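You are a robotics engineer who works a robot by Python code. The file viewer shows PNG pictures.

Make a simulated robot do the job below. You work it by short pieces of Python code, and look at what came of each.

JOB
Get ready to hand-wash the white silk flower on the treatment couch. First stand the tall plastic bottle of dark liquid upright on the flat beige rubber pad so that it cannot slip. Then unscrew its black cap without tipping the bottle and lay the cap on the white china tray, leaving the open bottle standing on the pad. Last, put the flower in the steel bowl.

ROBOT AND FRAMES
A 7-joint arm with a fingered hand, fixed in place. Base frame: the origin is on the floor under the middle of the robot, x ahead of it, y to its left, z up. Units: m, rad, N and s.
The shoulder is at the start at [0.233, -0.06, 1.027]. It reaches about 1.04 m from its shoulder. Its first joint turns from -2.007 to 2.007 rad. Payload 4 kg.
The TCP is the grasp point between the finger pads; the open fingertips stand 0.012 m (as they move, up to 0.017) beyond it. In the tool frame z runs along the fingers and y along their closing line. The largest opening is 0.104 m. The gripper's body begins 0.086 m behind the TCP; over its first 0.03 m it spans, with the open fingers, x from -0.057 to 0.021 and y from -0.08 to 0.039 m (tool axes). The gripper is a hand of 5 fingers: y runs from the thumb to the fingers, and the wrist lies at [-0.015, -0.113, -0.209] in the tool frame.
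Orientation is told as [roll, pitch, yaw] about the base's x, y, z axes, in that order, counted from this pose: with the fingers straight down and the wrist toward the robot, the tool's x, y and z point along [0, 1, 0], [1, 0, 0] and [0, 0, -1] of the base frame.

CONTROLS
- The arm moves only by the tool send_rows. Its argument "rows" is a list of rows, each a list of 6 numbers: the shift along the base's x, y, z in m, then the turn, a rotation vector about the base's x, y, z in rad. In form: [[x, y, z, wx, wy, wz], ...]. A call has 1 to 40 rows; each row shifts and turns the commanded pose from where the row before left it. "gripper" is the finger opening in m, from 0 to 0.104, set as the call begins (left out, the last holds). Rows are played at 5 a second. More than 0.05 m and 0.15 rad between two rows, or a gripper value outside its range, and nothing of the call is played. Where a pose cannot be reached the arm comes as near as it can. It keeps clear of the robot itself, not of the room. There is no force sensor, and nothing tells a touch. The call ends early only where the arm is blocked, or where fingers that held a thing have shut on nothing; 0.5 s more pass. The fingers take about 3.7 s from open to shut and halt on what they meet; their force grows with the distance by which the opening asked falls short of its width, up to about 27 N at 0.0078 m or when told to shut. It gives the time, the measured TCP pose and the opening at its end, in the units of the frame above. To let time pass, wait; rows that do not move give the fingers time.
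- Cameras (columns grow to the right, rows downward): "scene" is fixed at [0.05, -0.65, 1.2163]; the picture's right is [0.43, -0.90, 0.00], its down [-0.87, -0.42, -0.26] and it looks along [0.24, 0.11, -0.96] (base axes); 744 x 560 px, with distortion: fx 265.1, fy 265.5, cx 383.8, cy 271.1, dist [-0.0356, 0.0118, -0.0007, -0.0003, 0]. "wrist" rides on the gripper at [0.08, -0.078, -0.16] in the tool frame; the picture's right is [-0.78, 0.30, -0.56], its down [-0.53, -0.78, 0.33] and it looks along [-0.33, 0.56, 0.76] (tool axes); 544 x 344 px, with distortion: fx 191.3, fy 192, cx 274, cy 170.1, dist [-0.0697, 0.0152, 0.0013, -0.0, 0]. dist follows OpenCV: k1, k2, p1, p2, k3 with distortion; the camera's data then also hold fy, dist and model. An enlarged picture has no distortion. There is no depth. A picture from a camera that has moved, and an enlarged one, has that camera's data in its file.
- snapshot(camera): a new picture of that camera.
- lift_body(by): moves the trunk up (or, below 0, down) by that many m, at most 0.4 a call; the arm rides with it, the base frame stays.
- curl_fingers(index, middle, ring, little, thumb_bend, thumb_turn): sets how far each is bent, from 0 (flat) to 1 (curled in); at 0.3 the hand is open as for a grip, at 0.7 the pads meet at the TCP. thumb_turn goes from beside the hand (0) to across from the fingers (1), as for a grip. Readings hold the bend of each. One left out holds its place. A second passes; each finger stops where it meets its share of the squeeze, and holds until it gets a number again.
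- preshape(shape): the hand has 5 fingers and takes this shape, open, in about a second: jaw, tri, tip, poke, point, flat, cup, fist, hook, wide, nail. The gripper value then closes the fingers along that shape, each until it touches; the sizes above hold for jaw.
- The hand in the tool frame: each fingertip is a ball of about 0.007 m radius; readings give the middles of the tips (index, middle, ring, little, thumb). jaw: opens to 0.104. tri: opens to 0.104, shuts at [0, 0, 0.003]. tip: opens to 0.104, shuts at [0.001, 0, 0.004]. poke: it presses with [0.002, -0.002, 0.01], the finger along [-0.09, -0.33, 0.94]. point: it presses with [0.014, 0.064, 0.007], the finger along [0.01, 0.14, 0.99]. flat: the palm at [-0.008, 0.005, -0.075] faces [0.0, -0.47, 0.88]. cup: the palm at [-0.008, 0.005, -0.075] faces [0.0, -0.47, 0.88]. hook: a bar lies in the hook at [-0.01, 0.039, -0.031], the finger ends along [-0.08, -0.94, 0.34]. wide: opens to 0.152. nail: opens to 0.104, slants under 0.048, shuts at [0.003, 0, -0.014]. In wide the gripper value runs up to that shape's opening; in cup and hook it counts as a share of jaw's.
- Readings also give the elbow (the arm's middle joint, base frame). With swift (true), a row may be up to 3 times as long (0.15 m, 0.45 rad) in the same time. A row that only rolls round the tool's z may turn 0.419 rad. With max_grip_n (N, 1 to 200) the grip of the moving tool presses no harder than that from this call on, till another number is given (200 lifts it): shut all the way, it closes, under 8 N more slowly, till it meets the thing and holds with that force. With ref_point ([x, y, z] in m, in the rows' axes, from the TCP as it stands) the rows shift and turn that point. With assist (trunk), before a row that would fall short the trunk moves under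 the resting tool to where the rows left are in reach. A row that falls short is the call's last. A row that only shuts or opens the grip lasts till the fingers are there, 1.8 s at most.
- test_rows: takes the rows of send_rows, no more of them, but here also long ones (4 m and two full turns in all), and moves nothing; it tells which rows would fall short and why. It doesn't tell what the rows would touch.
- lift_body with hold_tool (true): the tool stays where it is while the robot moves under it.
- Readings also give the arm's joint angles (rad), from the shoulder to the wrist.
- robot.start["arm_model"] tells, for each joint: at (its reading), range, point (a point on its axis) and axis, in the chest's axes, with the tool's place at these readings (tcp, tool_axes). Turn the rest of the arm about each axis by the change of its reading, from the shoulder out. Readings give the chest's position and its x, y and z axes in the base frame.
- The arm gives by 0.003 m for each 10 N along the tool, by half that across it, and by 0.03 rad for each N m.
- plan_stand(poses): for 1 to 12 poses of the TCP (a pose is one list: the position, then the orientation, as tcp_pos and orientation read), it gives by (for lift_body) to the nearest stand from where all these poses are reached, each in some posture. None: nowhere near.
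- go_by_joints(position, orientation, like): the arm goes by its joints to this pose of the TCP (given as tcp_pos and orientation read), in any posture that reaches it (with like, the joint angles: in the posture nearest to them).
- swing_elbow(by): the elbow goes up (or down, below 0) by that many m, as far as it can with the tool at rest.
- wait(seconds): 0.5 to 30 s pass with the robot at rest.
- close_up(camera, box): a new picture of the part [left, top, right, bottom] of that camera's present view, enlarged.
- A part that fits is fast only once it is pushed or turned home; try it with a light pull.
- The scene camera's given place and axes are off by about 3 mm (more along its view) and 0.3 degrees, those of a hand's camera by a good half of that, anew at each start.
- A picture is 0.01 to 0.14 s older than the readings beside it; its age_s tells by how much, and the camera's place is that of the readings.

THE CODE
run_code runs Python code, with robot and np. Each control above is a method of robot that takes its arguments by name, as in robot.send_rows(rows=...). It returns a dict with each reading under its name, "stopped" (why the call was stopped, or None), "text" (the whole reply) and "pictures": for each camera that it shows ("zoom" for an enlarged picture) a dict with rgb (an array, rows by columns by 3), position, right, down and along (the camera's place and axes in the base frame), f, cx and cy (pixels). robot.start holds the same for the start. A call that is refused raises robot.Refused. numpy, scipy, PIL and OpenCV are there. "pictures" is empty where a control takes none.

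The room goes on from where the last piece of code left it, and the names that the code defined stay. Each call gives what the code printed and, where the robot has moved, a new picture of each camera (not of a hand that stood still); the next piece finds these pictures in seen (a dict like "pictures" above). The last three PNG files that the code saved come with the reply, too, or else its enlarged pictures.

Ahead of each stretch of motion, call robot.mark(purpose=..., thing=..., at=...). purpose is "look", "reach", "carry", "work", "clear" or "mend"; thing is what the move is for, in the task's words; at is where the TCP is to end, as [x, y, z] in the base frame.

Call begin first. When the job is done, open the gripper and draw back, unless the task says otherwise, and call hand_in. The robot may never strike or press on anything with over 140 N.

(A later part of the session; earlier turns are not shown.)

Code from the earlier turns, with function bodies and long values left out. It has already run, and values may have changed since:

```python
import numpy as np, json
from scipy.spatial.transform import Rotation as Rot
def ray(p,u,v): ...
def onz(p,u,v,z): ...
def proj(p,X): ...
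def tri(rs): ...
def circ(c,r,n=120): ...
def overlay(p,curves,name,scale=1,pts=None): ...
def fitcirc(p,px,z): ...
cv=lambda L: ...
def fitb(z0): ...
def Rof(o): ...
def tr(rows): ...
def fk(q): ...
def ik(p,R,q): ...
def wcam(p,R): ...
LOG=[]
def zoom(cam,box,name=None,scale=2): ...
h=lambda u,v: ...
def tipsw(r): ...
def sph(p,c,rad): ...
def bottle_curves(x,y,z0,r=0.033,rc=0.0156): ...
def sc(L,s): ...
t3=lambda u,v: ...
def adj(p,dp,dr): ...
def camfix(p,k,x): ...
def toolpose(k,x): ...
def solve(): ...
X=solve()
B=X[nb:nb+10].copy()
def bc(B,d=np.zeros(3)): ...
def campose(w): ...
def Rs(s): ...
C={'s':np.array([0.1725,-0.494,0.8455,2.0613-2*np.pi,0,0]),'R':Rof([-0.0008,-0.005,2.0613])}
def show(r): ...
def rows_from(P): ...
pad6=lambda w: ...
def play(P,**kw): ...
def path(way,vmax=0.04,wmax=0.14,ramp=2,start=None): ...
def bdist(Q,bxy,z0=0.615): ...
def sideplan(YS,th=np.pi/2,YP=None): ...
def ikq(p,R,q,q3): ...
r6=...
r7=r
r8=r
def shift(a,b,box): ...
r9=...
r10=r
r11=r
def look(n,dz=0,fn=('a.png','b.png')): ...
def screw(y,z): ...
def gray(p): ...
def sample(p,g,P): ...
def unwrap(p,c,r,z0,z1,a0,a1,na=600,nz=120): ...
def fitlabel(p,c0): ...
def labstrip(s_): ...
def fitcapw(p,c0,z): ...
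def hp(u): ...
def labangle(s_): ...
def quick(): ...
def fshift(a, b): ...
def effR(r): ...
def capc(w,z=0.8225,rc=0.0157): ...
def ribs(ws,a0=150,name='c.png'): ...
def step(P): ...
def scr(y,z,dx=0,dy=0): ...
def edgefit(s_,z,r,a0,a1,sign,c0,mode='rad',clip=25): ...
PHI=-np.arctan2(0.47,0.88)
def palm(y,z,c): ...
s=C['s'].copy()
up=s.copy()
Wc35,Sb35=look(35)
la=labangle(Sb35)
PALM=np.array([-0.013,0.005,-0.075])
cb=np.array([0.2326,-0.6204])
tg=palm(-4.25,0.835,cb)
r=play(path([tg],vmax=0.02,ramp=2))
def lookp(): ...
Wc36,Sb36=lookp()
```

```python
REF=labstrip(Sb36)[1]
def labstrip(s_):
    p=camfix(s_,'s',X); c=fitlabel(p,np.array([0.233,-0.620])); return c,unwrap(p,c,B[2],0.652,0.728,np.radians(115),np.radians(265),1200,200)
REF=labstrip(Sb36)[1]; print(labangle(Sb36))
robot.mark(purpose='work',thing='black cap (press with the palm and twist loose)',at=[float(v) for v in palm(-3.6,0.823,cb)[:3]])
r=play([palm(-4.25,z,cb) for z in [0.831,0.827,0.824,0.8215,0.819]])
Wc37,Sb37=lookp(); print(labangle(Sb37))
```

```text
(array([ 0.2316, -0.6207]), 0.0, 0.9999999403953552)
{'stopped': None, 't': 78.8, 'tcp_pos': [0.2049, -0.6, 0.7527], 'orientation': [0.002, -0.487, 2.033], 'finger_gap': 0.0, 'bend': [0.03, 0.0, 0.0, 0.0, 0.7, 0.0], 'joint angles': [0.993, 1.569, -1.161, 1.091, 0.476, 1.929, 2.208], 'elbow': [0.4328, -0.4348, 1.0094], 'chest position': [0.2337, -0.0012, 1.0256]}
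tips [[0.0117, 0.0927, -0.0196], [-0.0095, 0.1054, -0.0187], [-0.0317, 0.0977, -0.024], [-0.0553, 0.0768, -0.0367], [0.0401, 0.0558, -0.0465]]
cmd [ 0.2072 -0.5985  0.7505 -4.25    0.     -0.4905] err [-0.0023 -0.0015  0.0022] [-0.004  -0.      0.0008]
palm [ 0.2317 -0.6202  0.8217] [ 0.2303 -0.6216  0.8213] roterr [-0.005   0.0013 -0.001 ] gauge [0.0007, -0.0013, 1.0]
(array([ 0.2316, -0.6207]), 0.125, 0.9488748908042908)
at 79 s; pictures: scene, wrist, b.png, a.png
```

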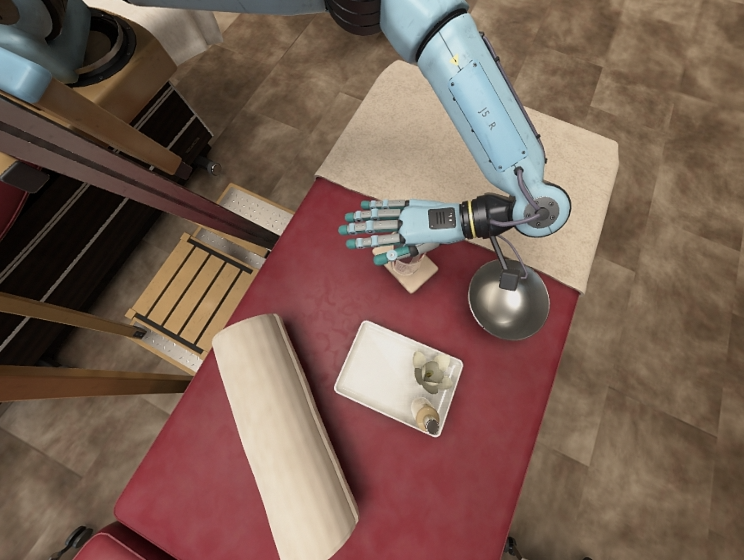

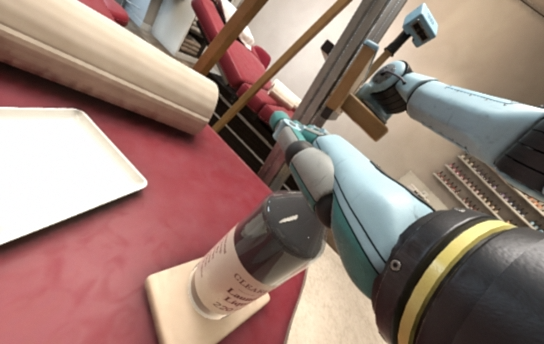

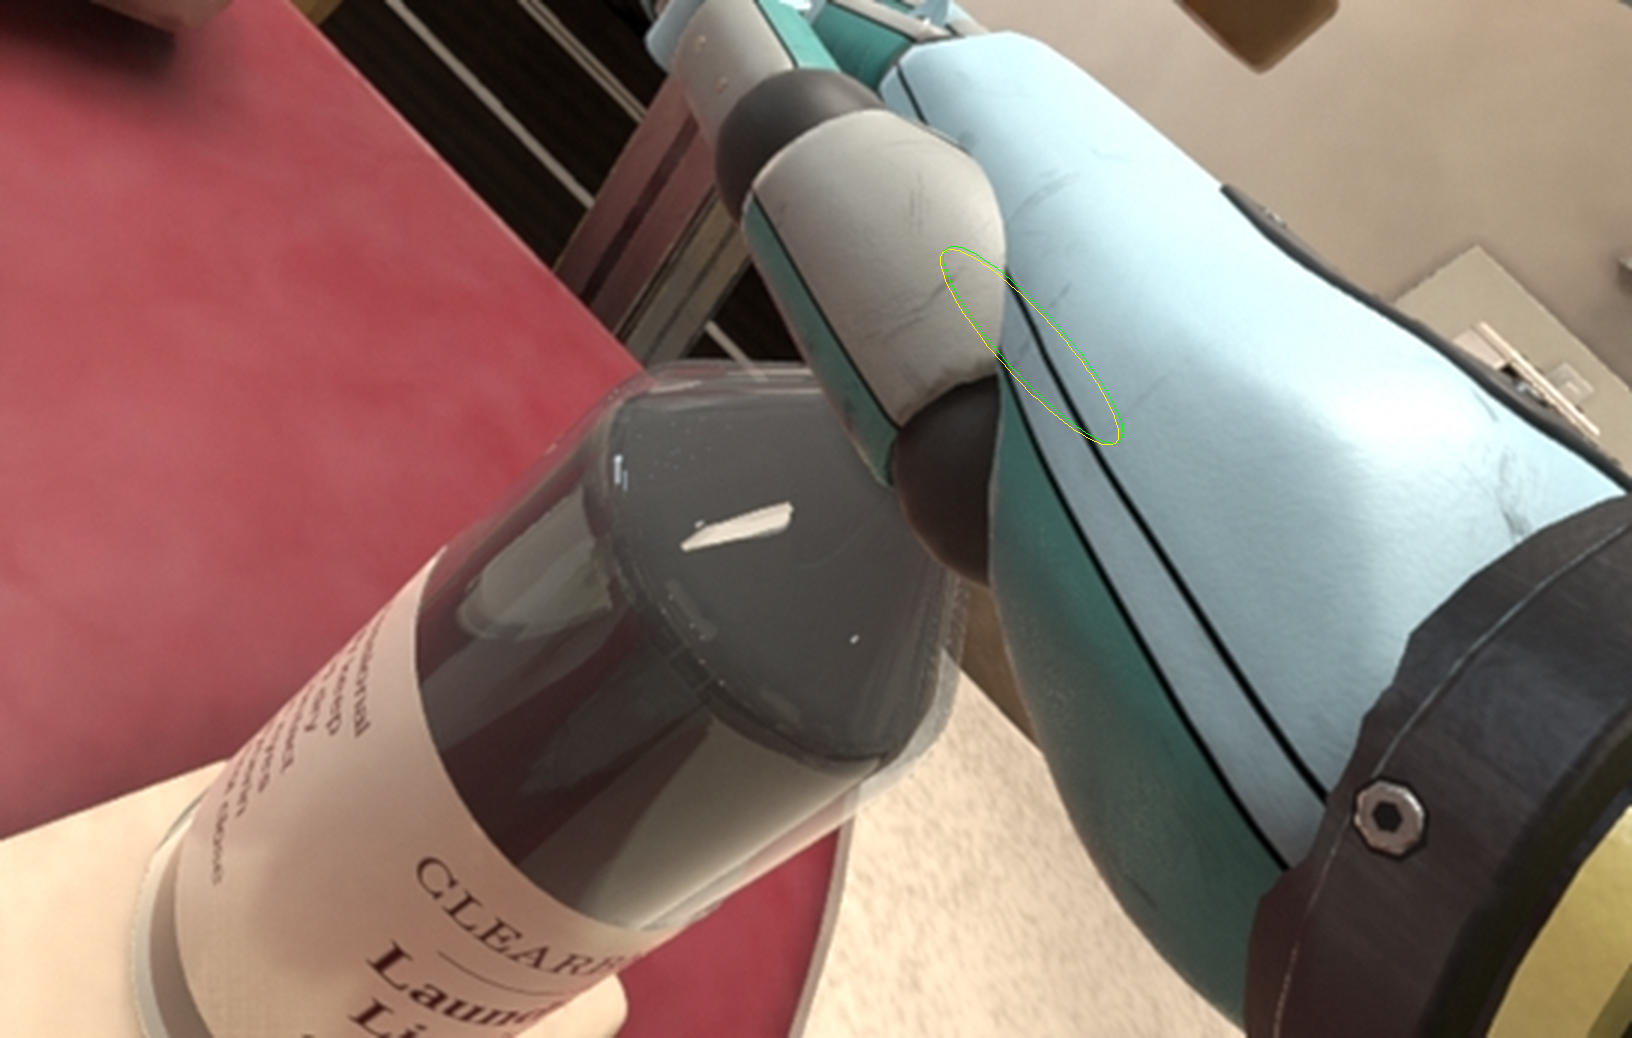

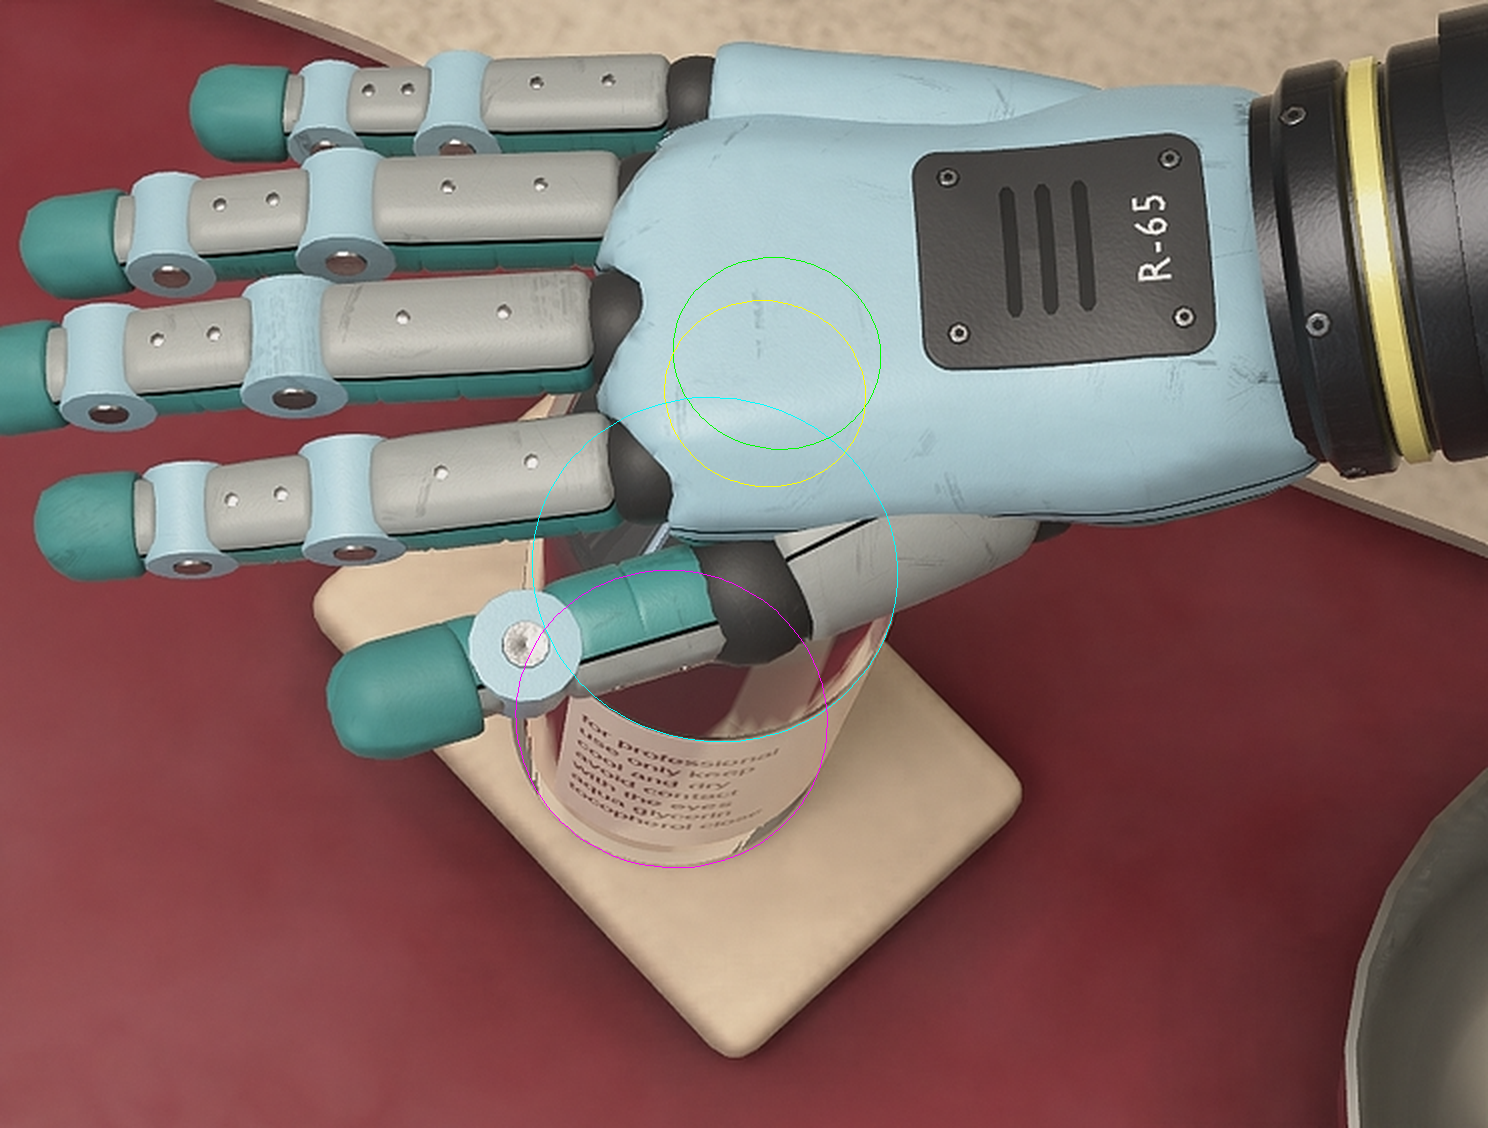

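```python
r=play([palm(-4.25,z,cb) for z in [0.816,0.812,0.809,0.8065]])
Wc38,Sb38=lookp(); la=labangle(Sb38); print(la)
if np.linalg.norm(la[0]-[0.2316,-0.6207])<0.0015 and not r['stopped']:
    r=play([palm(y_,0.8065,cb) for y_ in -4.25+np.cumsum([0.04,0.08,0.09,0.08])])
    Wc39,Sb39=lookp(); la=labangle(Sb39); print(la)
```

```text
{'stopped': None, 't': 80.0, 'tcp_pos': [0.2048, -0.6007, 0.7505], 'orientation': [0.003, -0.466, 2.034], 'finger_gap': 0.0, 'bend': [0.02, 0.0, 0.0, 0.0, 0.7, 0.0], 'joint angles': [0.995, 1.566, -1.157, 1.089, 0.489, 1.916, 2.215], 'elbow': [0.4335, -0.4336, 1.0119], 'chest position': [0.2337, -0.0004, 1.0262]}
tips [[0.0107, 0.0922, -0.0203], [-0.0095, 0.1054, -0.0187], [-0.0317, 0.0977, -0.024], [-0.0553, 0.0768, -0.0367], [0.0401, 0.0558, -0.0465]]
cmd [ 0.2072 -0.5985  0.738  -4.25    0.     -0.4905] err [-0.0024 -0.0022  0.0125] [-0.0232 -0.0086  0.0022]
palm [ 0.2324 -0.6205  0.8194] [ 0.2297 -0.6209  0.8197] roterr [-0.0238 -0.0084  0.0009] gauge [0.0004, -0.0003, 1.0]
(array([ 0.2315, -0.6211]), -0.25, 0.8355052471160889)
{'stopped': None, 't': 81.3, 'tcp_pos': [0.2014, -0.6073, 0.7495], 'orientation': [0.007, -0.469, 2.313], 'finger_gap': 0.0, 'bend': [0.03, 0.0, 0.0, 0.0, 0.7, 0.0], 'joint angles': [0.881, 1.557, -1.171, 1.21, 0.387, 1.688, 2.058], 'elbow': [0.4747, -0.411, 1.0155], 'chest position': [0.2338, -0.0004, 1.026]}
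tips [[0.0115, 0.0906, -0.0178], [-0.0095, 0.1054, -0.0187], [-0.0317, 0.0977, -0.024], [-0.0553, 0.0768, -0.0367], [0.0401, 0.0558, -0.0465]]
cmd [ 0.202  -0.6067  0.738  -3.96    0.     -0.4905] err [-0.0006 -0.0006  0.0115] [-0.02   -0.0101 -0.007 ]
palm [ 0.2312 -0.6196  0.82  ] [ 0.2312 -0.6198  0.8186] roterr [-0.021  -0.0117 -0.007 ] gauge [0.0005, -0.0003, 1.0]
(array([ 0.2294, -0.6177]), 7.25, 0.1447892189025879)
at 81 s; pictures: scene, wrist, b.png, a.png
```

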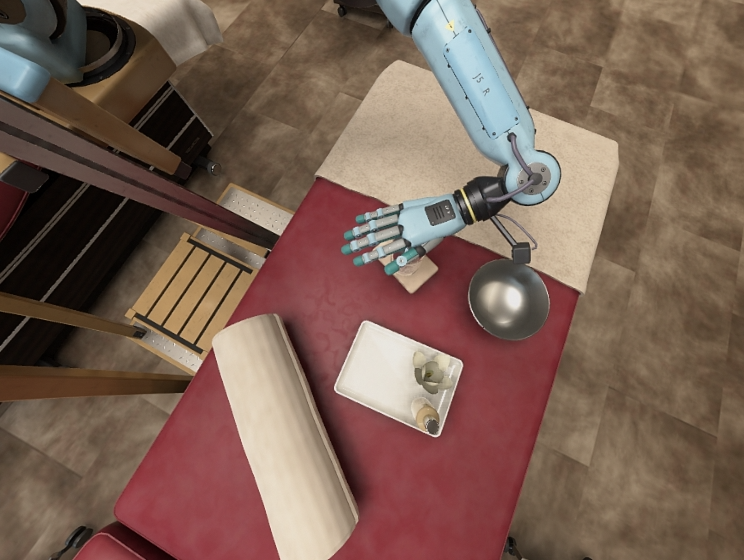

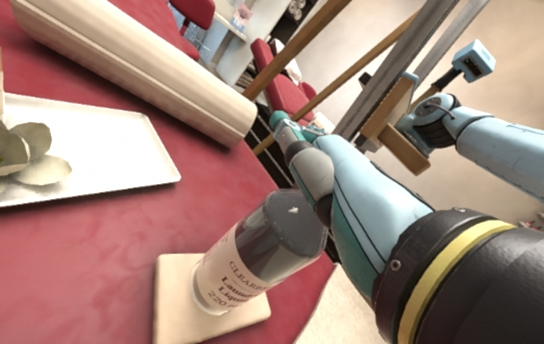

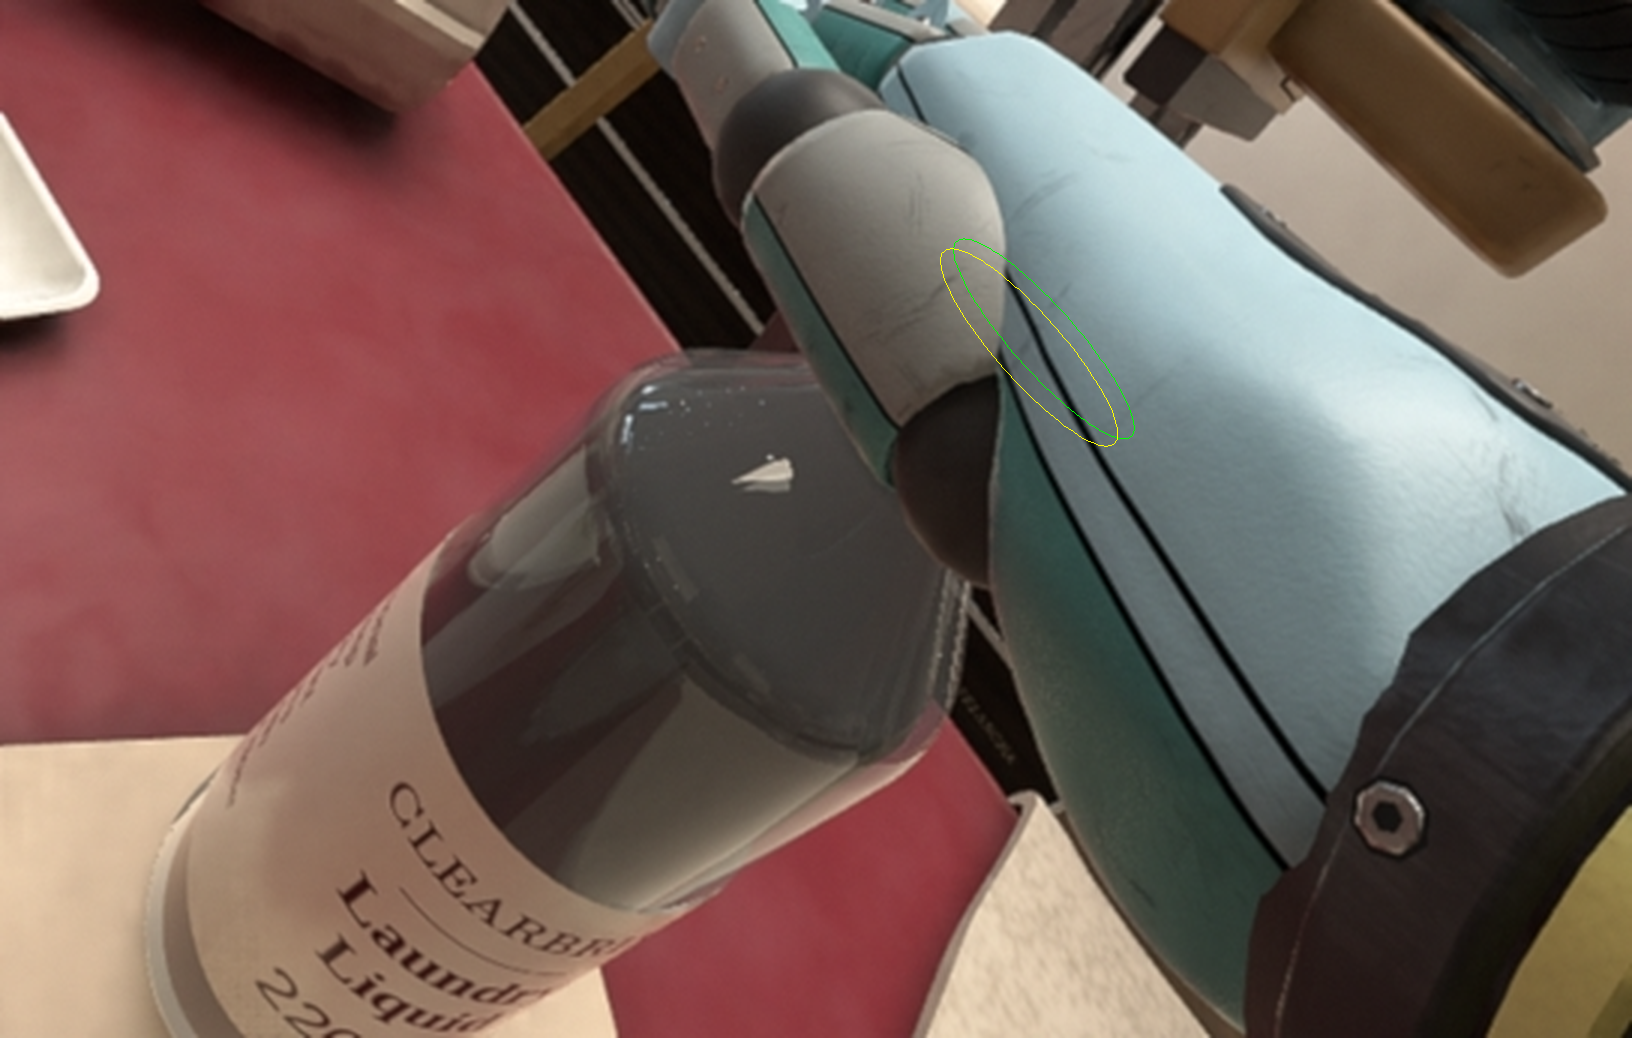

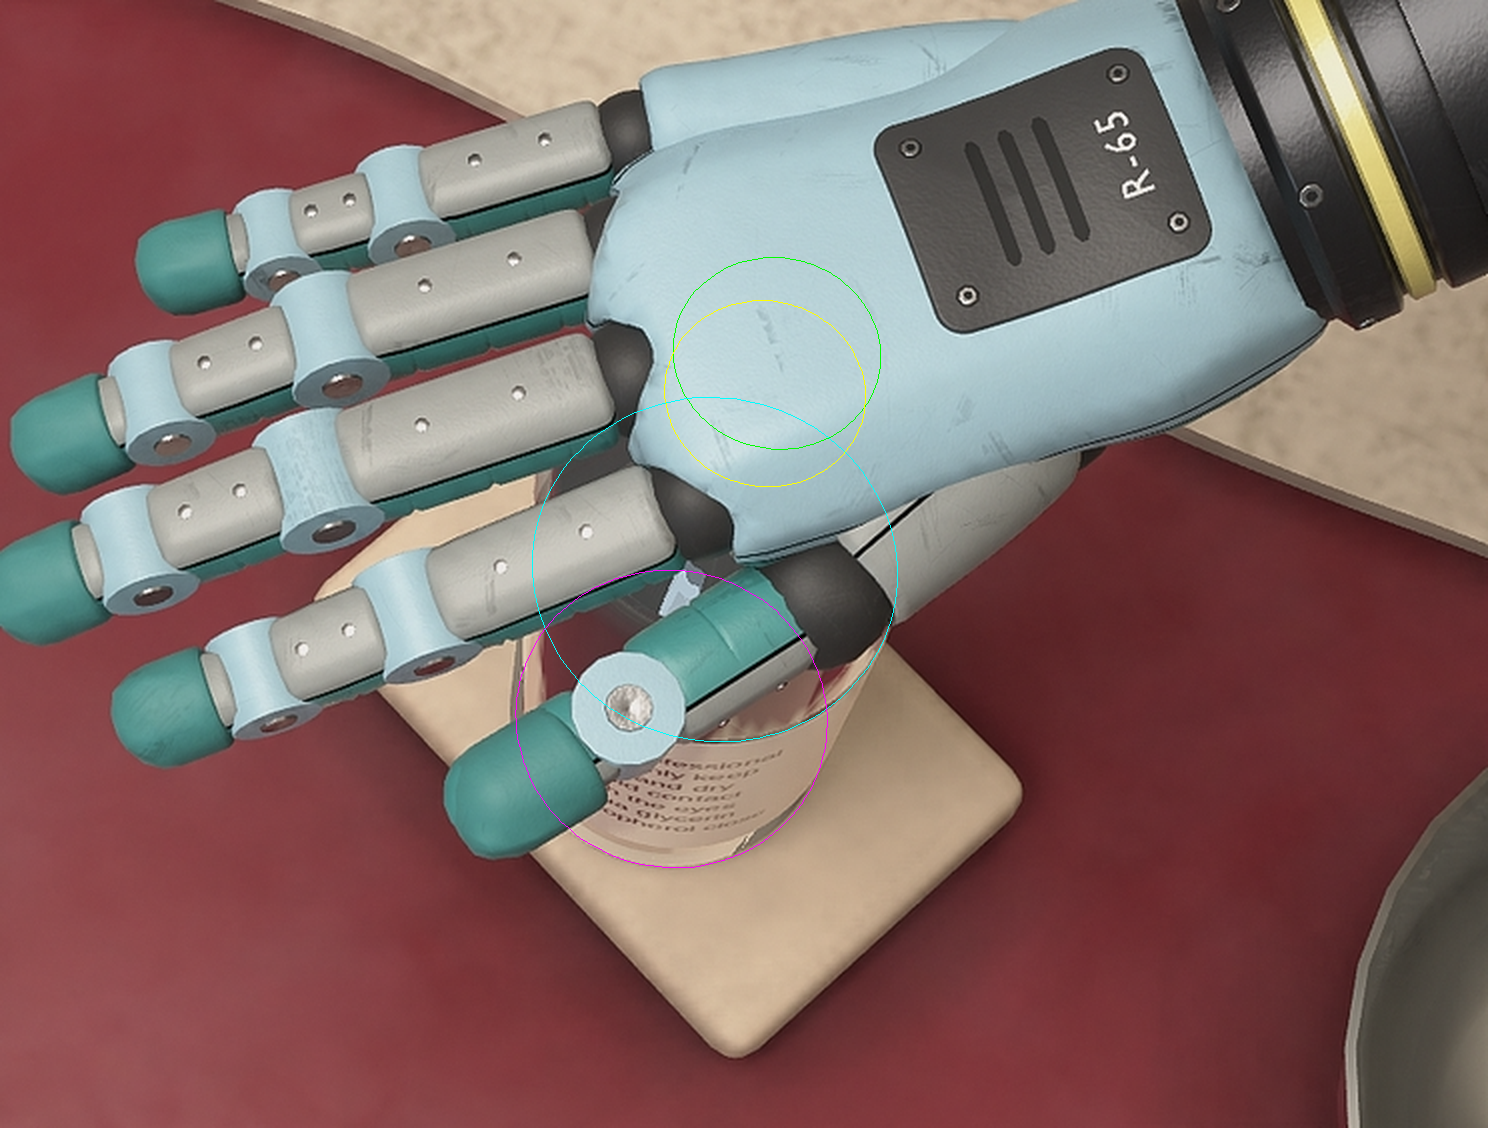

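```python
def palm(y,z,c,dphi=0.0):
    s=np.array([0,0,0,y,0,PHI+dphi]); s[:3]=np.r_[c,z]-Rs(s)@PALM; return s
r=play([palm(-3.95,0.803,cb,-0.018),palm(-3.92,0.800,cb,-0.033),palm(-3.84,0.7995,cb,-0.035),palm(-3.74,0.7995,cb,-0.035),palm(-3.65,0.7995,cb,-0.035)])
Wc40,Sb40=lookp()
```

```text
{'stopped': None, 't': 82.8, 'tcp_pos': [0.1956, -0.6182, 0.7508], 'orientation': [0.004, -0.494, 2.625], 'finger_gap': 0.0, 'bend': [0.01, 0.0, 0.0, 0.0, 0.7, 0.0], 'joint angles': [0.757, 1.557, -1.18, 1.354, 0.3, 1.412, 1.918], 'elbow': [0.5155, -0.3786, 1.0158], 'chest position': [0.2337, 0.0001, 1.0261]}
tips [[0.0122, 0.0934, -0.0214], [-0.0095, 0.1054, -0.0187], [-0.0317, 0.0977, -0.024], [-0.0553, 0.0768, -0.0367], [0.0401, 0.0558, -0.0465]]
cmd [ 0.1972 -0.6155  0.7321 -3.65    0.     -0.5255] err [-0.0016 -0.0027  0.0187] [-0.0185 -0.0258 -0.0062]
palm [ 0.231  -0.6208  0.8194] [ 0.2292 -0.622   0.8192] roterr [-0.02   -0.0273 -0.0063] gauge [0.0004, 0.0003, 1.0]
at 83 s; pictures: scene, wrist, b.png, a.png
```

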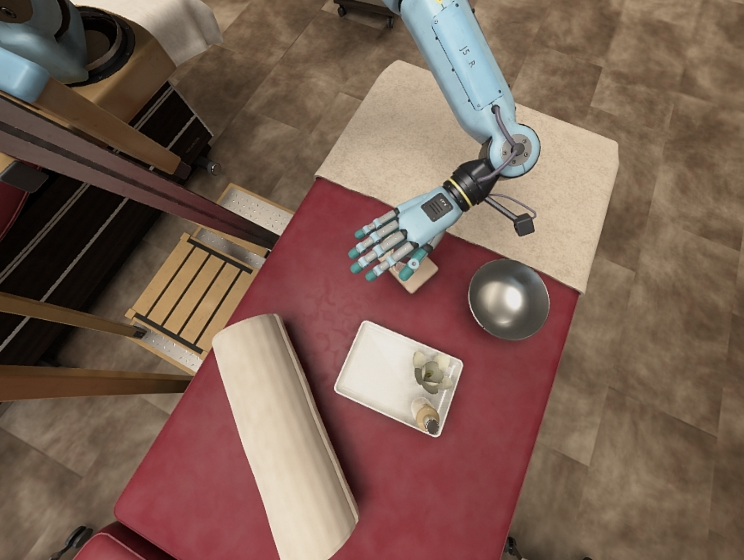

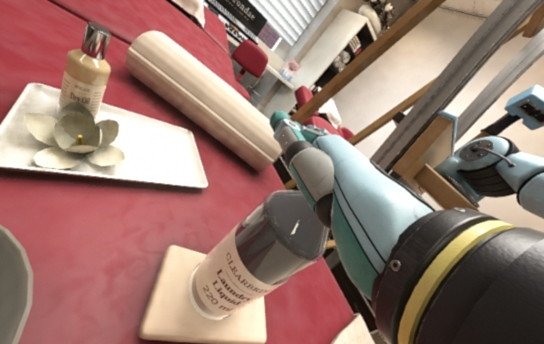

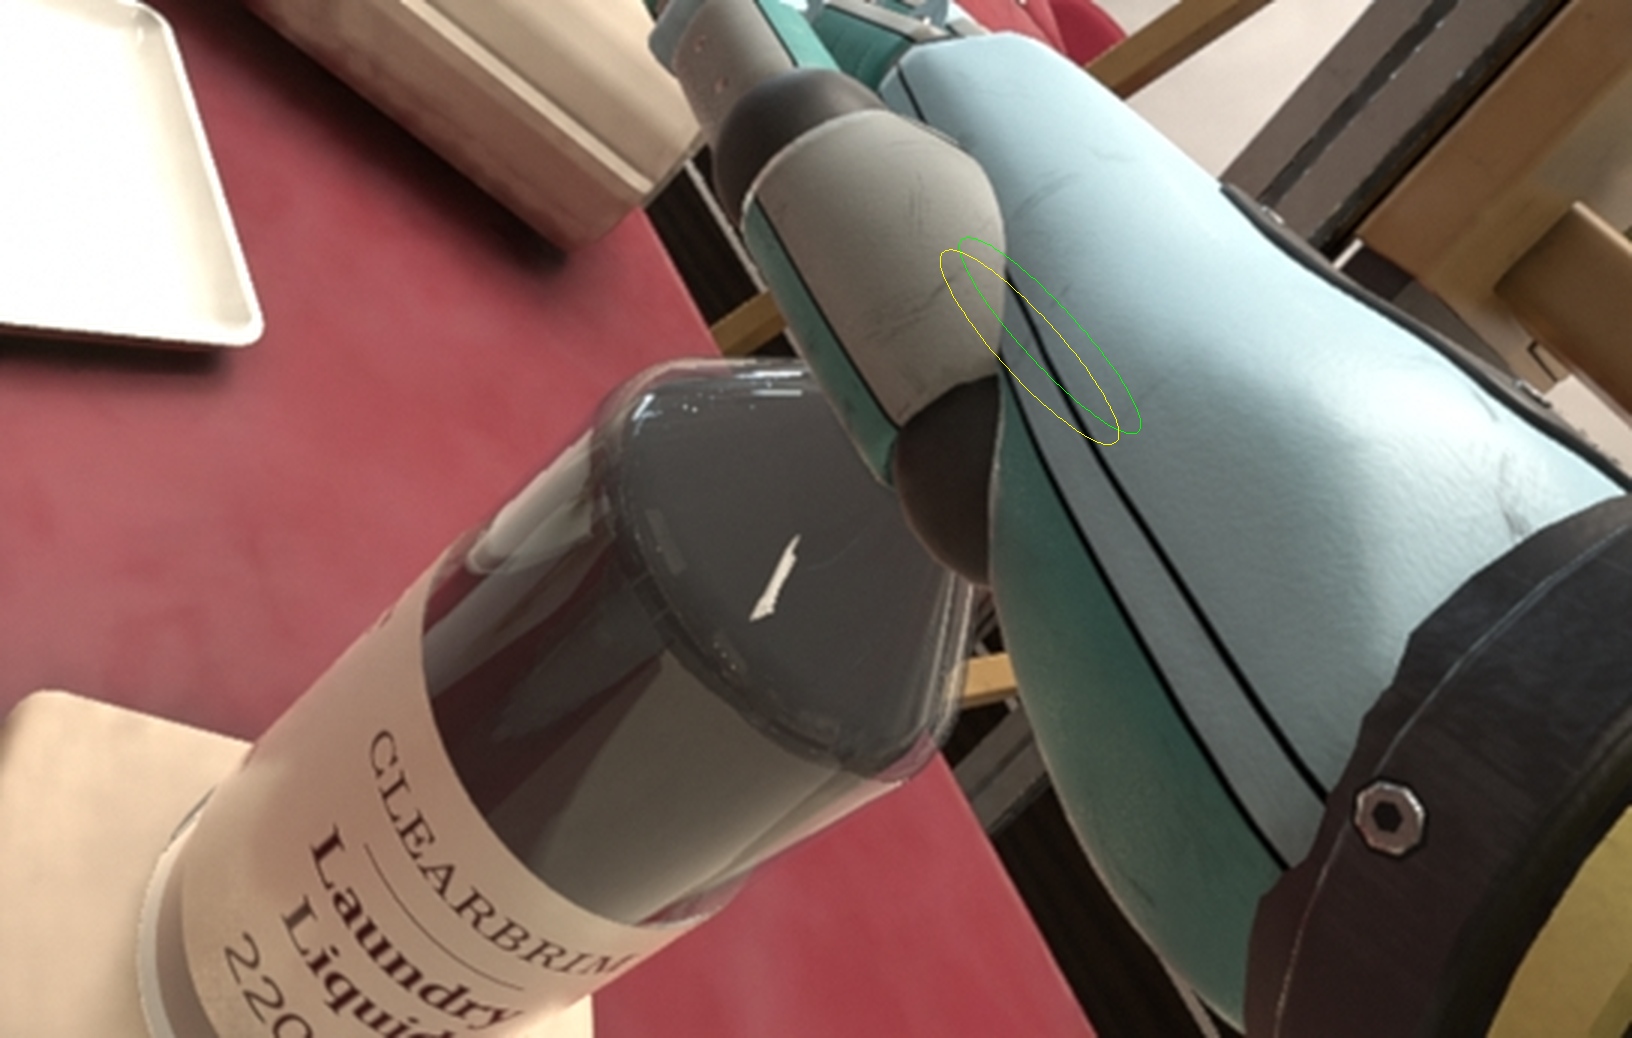

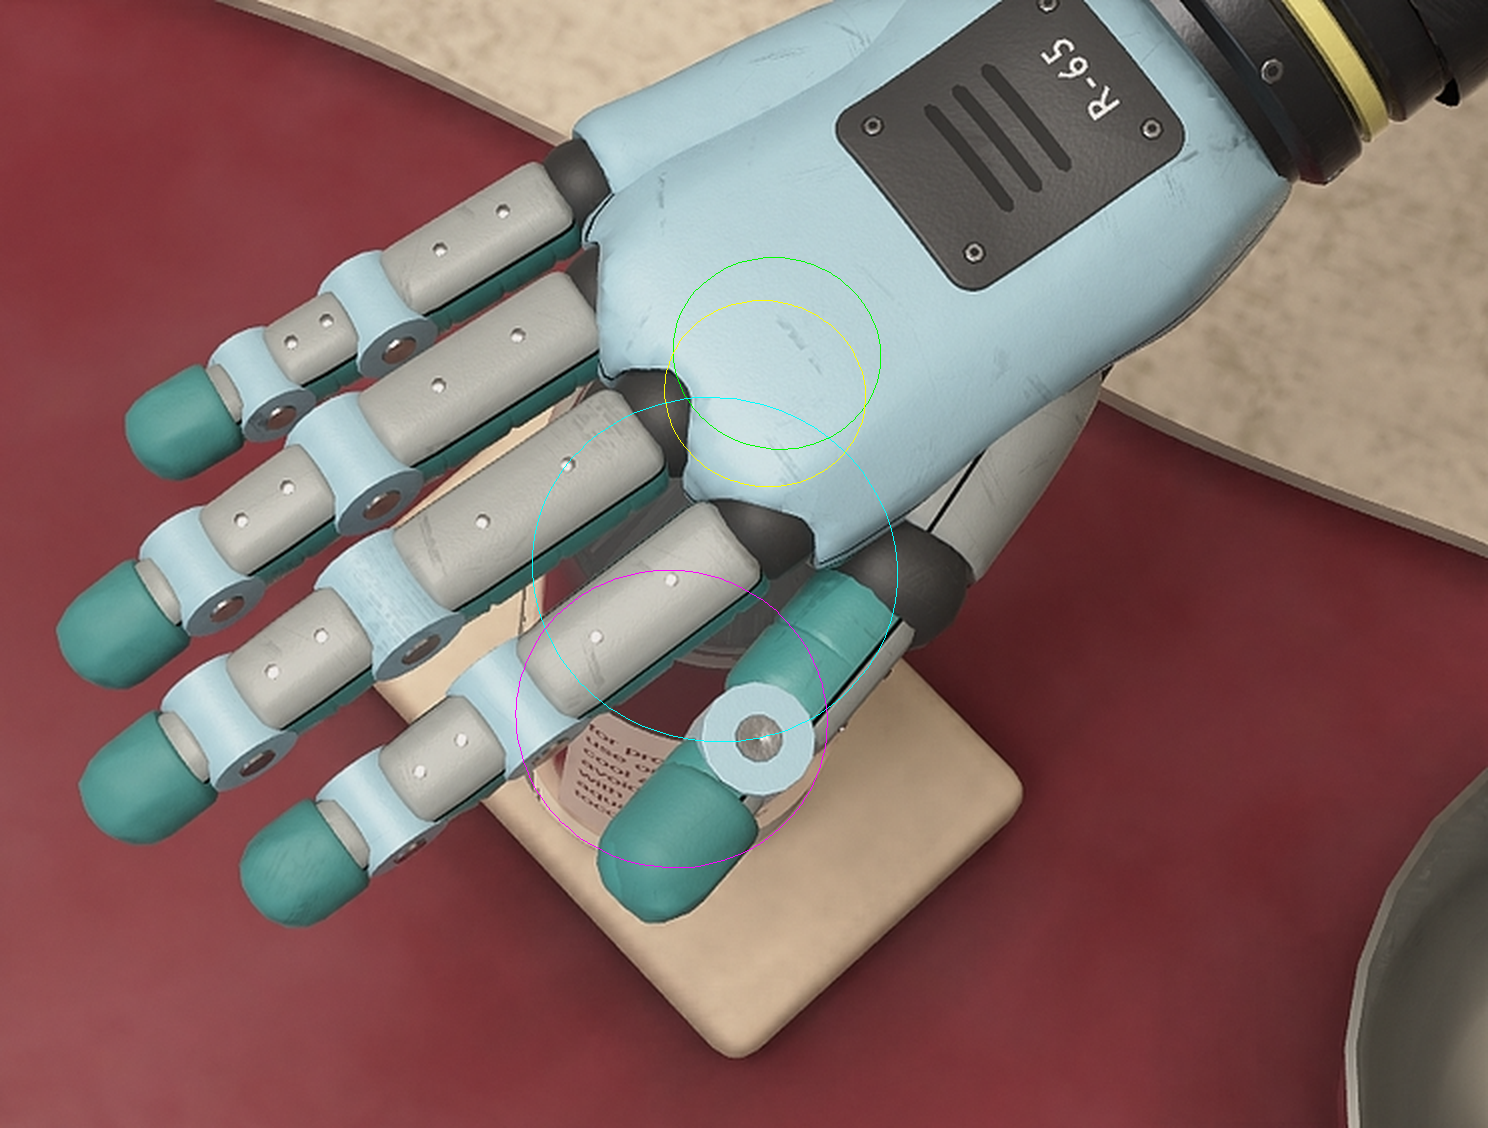

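```python
Wf40=zoom('wrist',[0,70,180,190])
P=[palm(-3.58,0.7995,cb,-0.035),palm(-3.48,0.7995,cb,-0.035),palm(-3.37,0.801,cb,-0.033),palm(-3.27,0.805,cb,-0.026),palm(-3.21,0.810,cb,-0.017),palm(-3.2,0.816,cb,-0.007),palm(-3.2,0.822,cb),palm(-3.2,0.832,cb),palm(-3.2,0.846,cb,0.04),palm(-3.2,0.856,cb,0.08)]
r=play(P)
Wc41,Sb41=lookp()
Wr41=zoom('wrist',[245,185,345,248]); overlay(camfix(Wr41,0,X),bc(B,np.r_[0.2316-B[0],-0.621-B[1],0.0187])[:2],'c.png',3)
```

```text
{'stopped': None, 't': 85.2, 'tcp_pos': [0.2053, -0.6315, 0.7845], 'orientation': [-0.001, -0.411, 3.084], 'finger_gap': 0.0, 'bend': [0.02, 0.0, 0.0, 0.0, 0.7, 0.0], 'joint angles': [0.572, 1.438, -1.199, 1.674, 0.267, 0.899, 1.663], 'elbow': [0.5659, -0.3193, 1.068], 'chest position': [0.2339, -0.0014, 1.0268]}
tips [[0.0112, 0.0926, -0.02], [-0.0095, 0.1054, -0.0187], [-0.0317, 0.0977, -0.024], [-0.0553, 0.0768, -0.0367], [0.0401, 0.0558, -0.0465]]
cmd [ 0.2065 -0.6319  0.7852 -3.2     0.     -0.4105] err [-0.0012  0.0004 -0.0007] [0.0009 0.0004 0.0004]
palm [ 0.2318 -0.6195  0.8557] [ 0.2314 -0.6201  0.8553] roterr [ 0.0019 -0.0022  0.0015] gauge [0.0009, -0.0012, 1.0]
at 85 s; pictures: scene, wrist, b.png, a.png, c.png
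```

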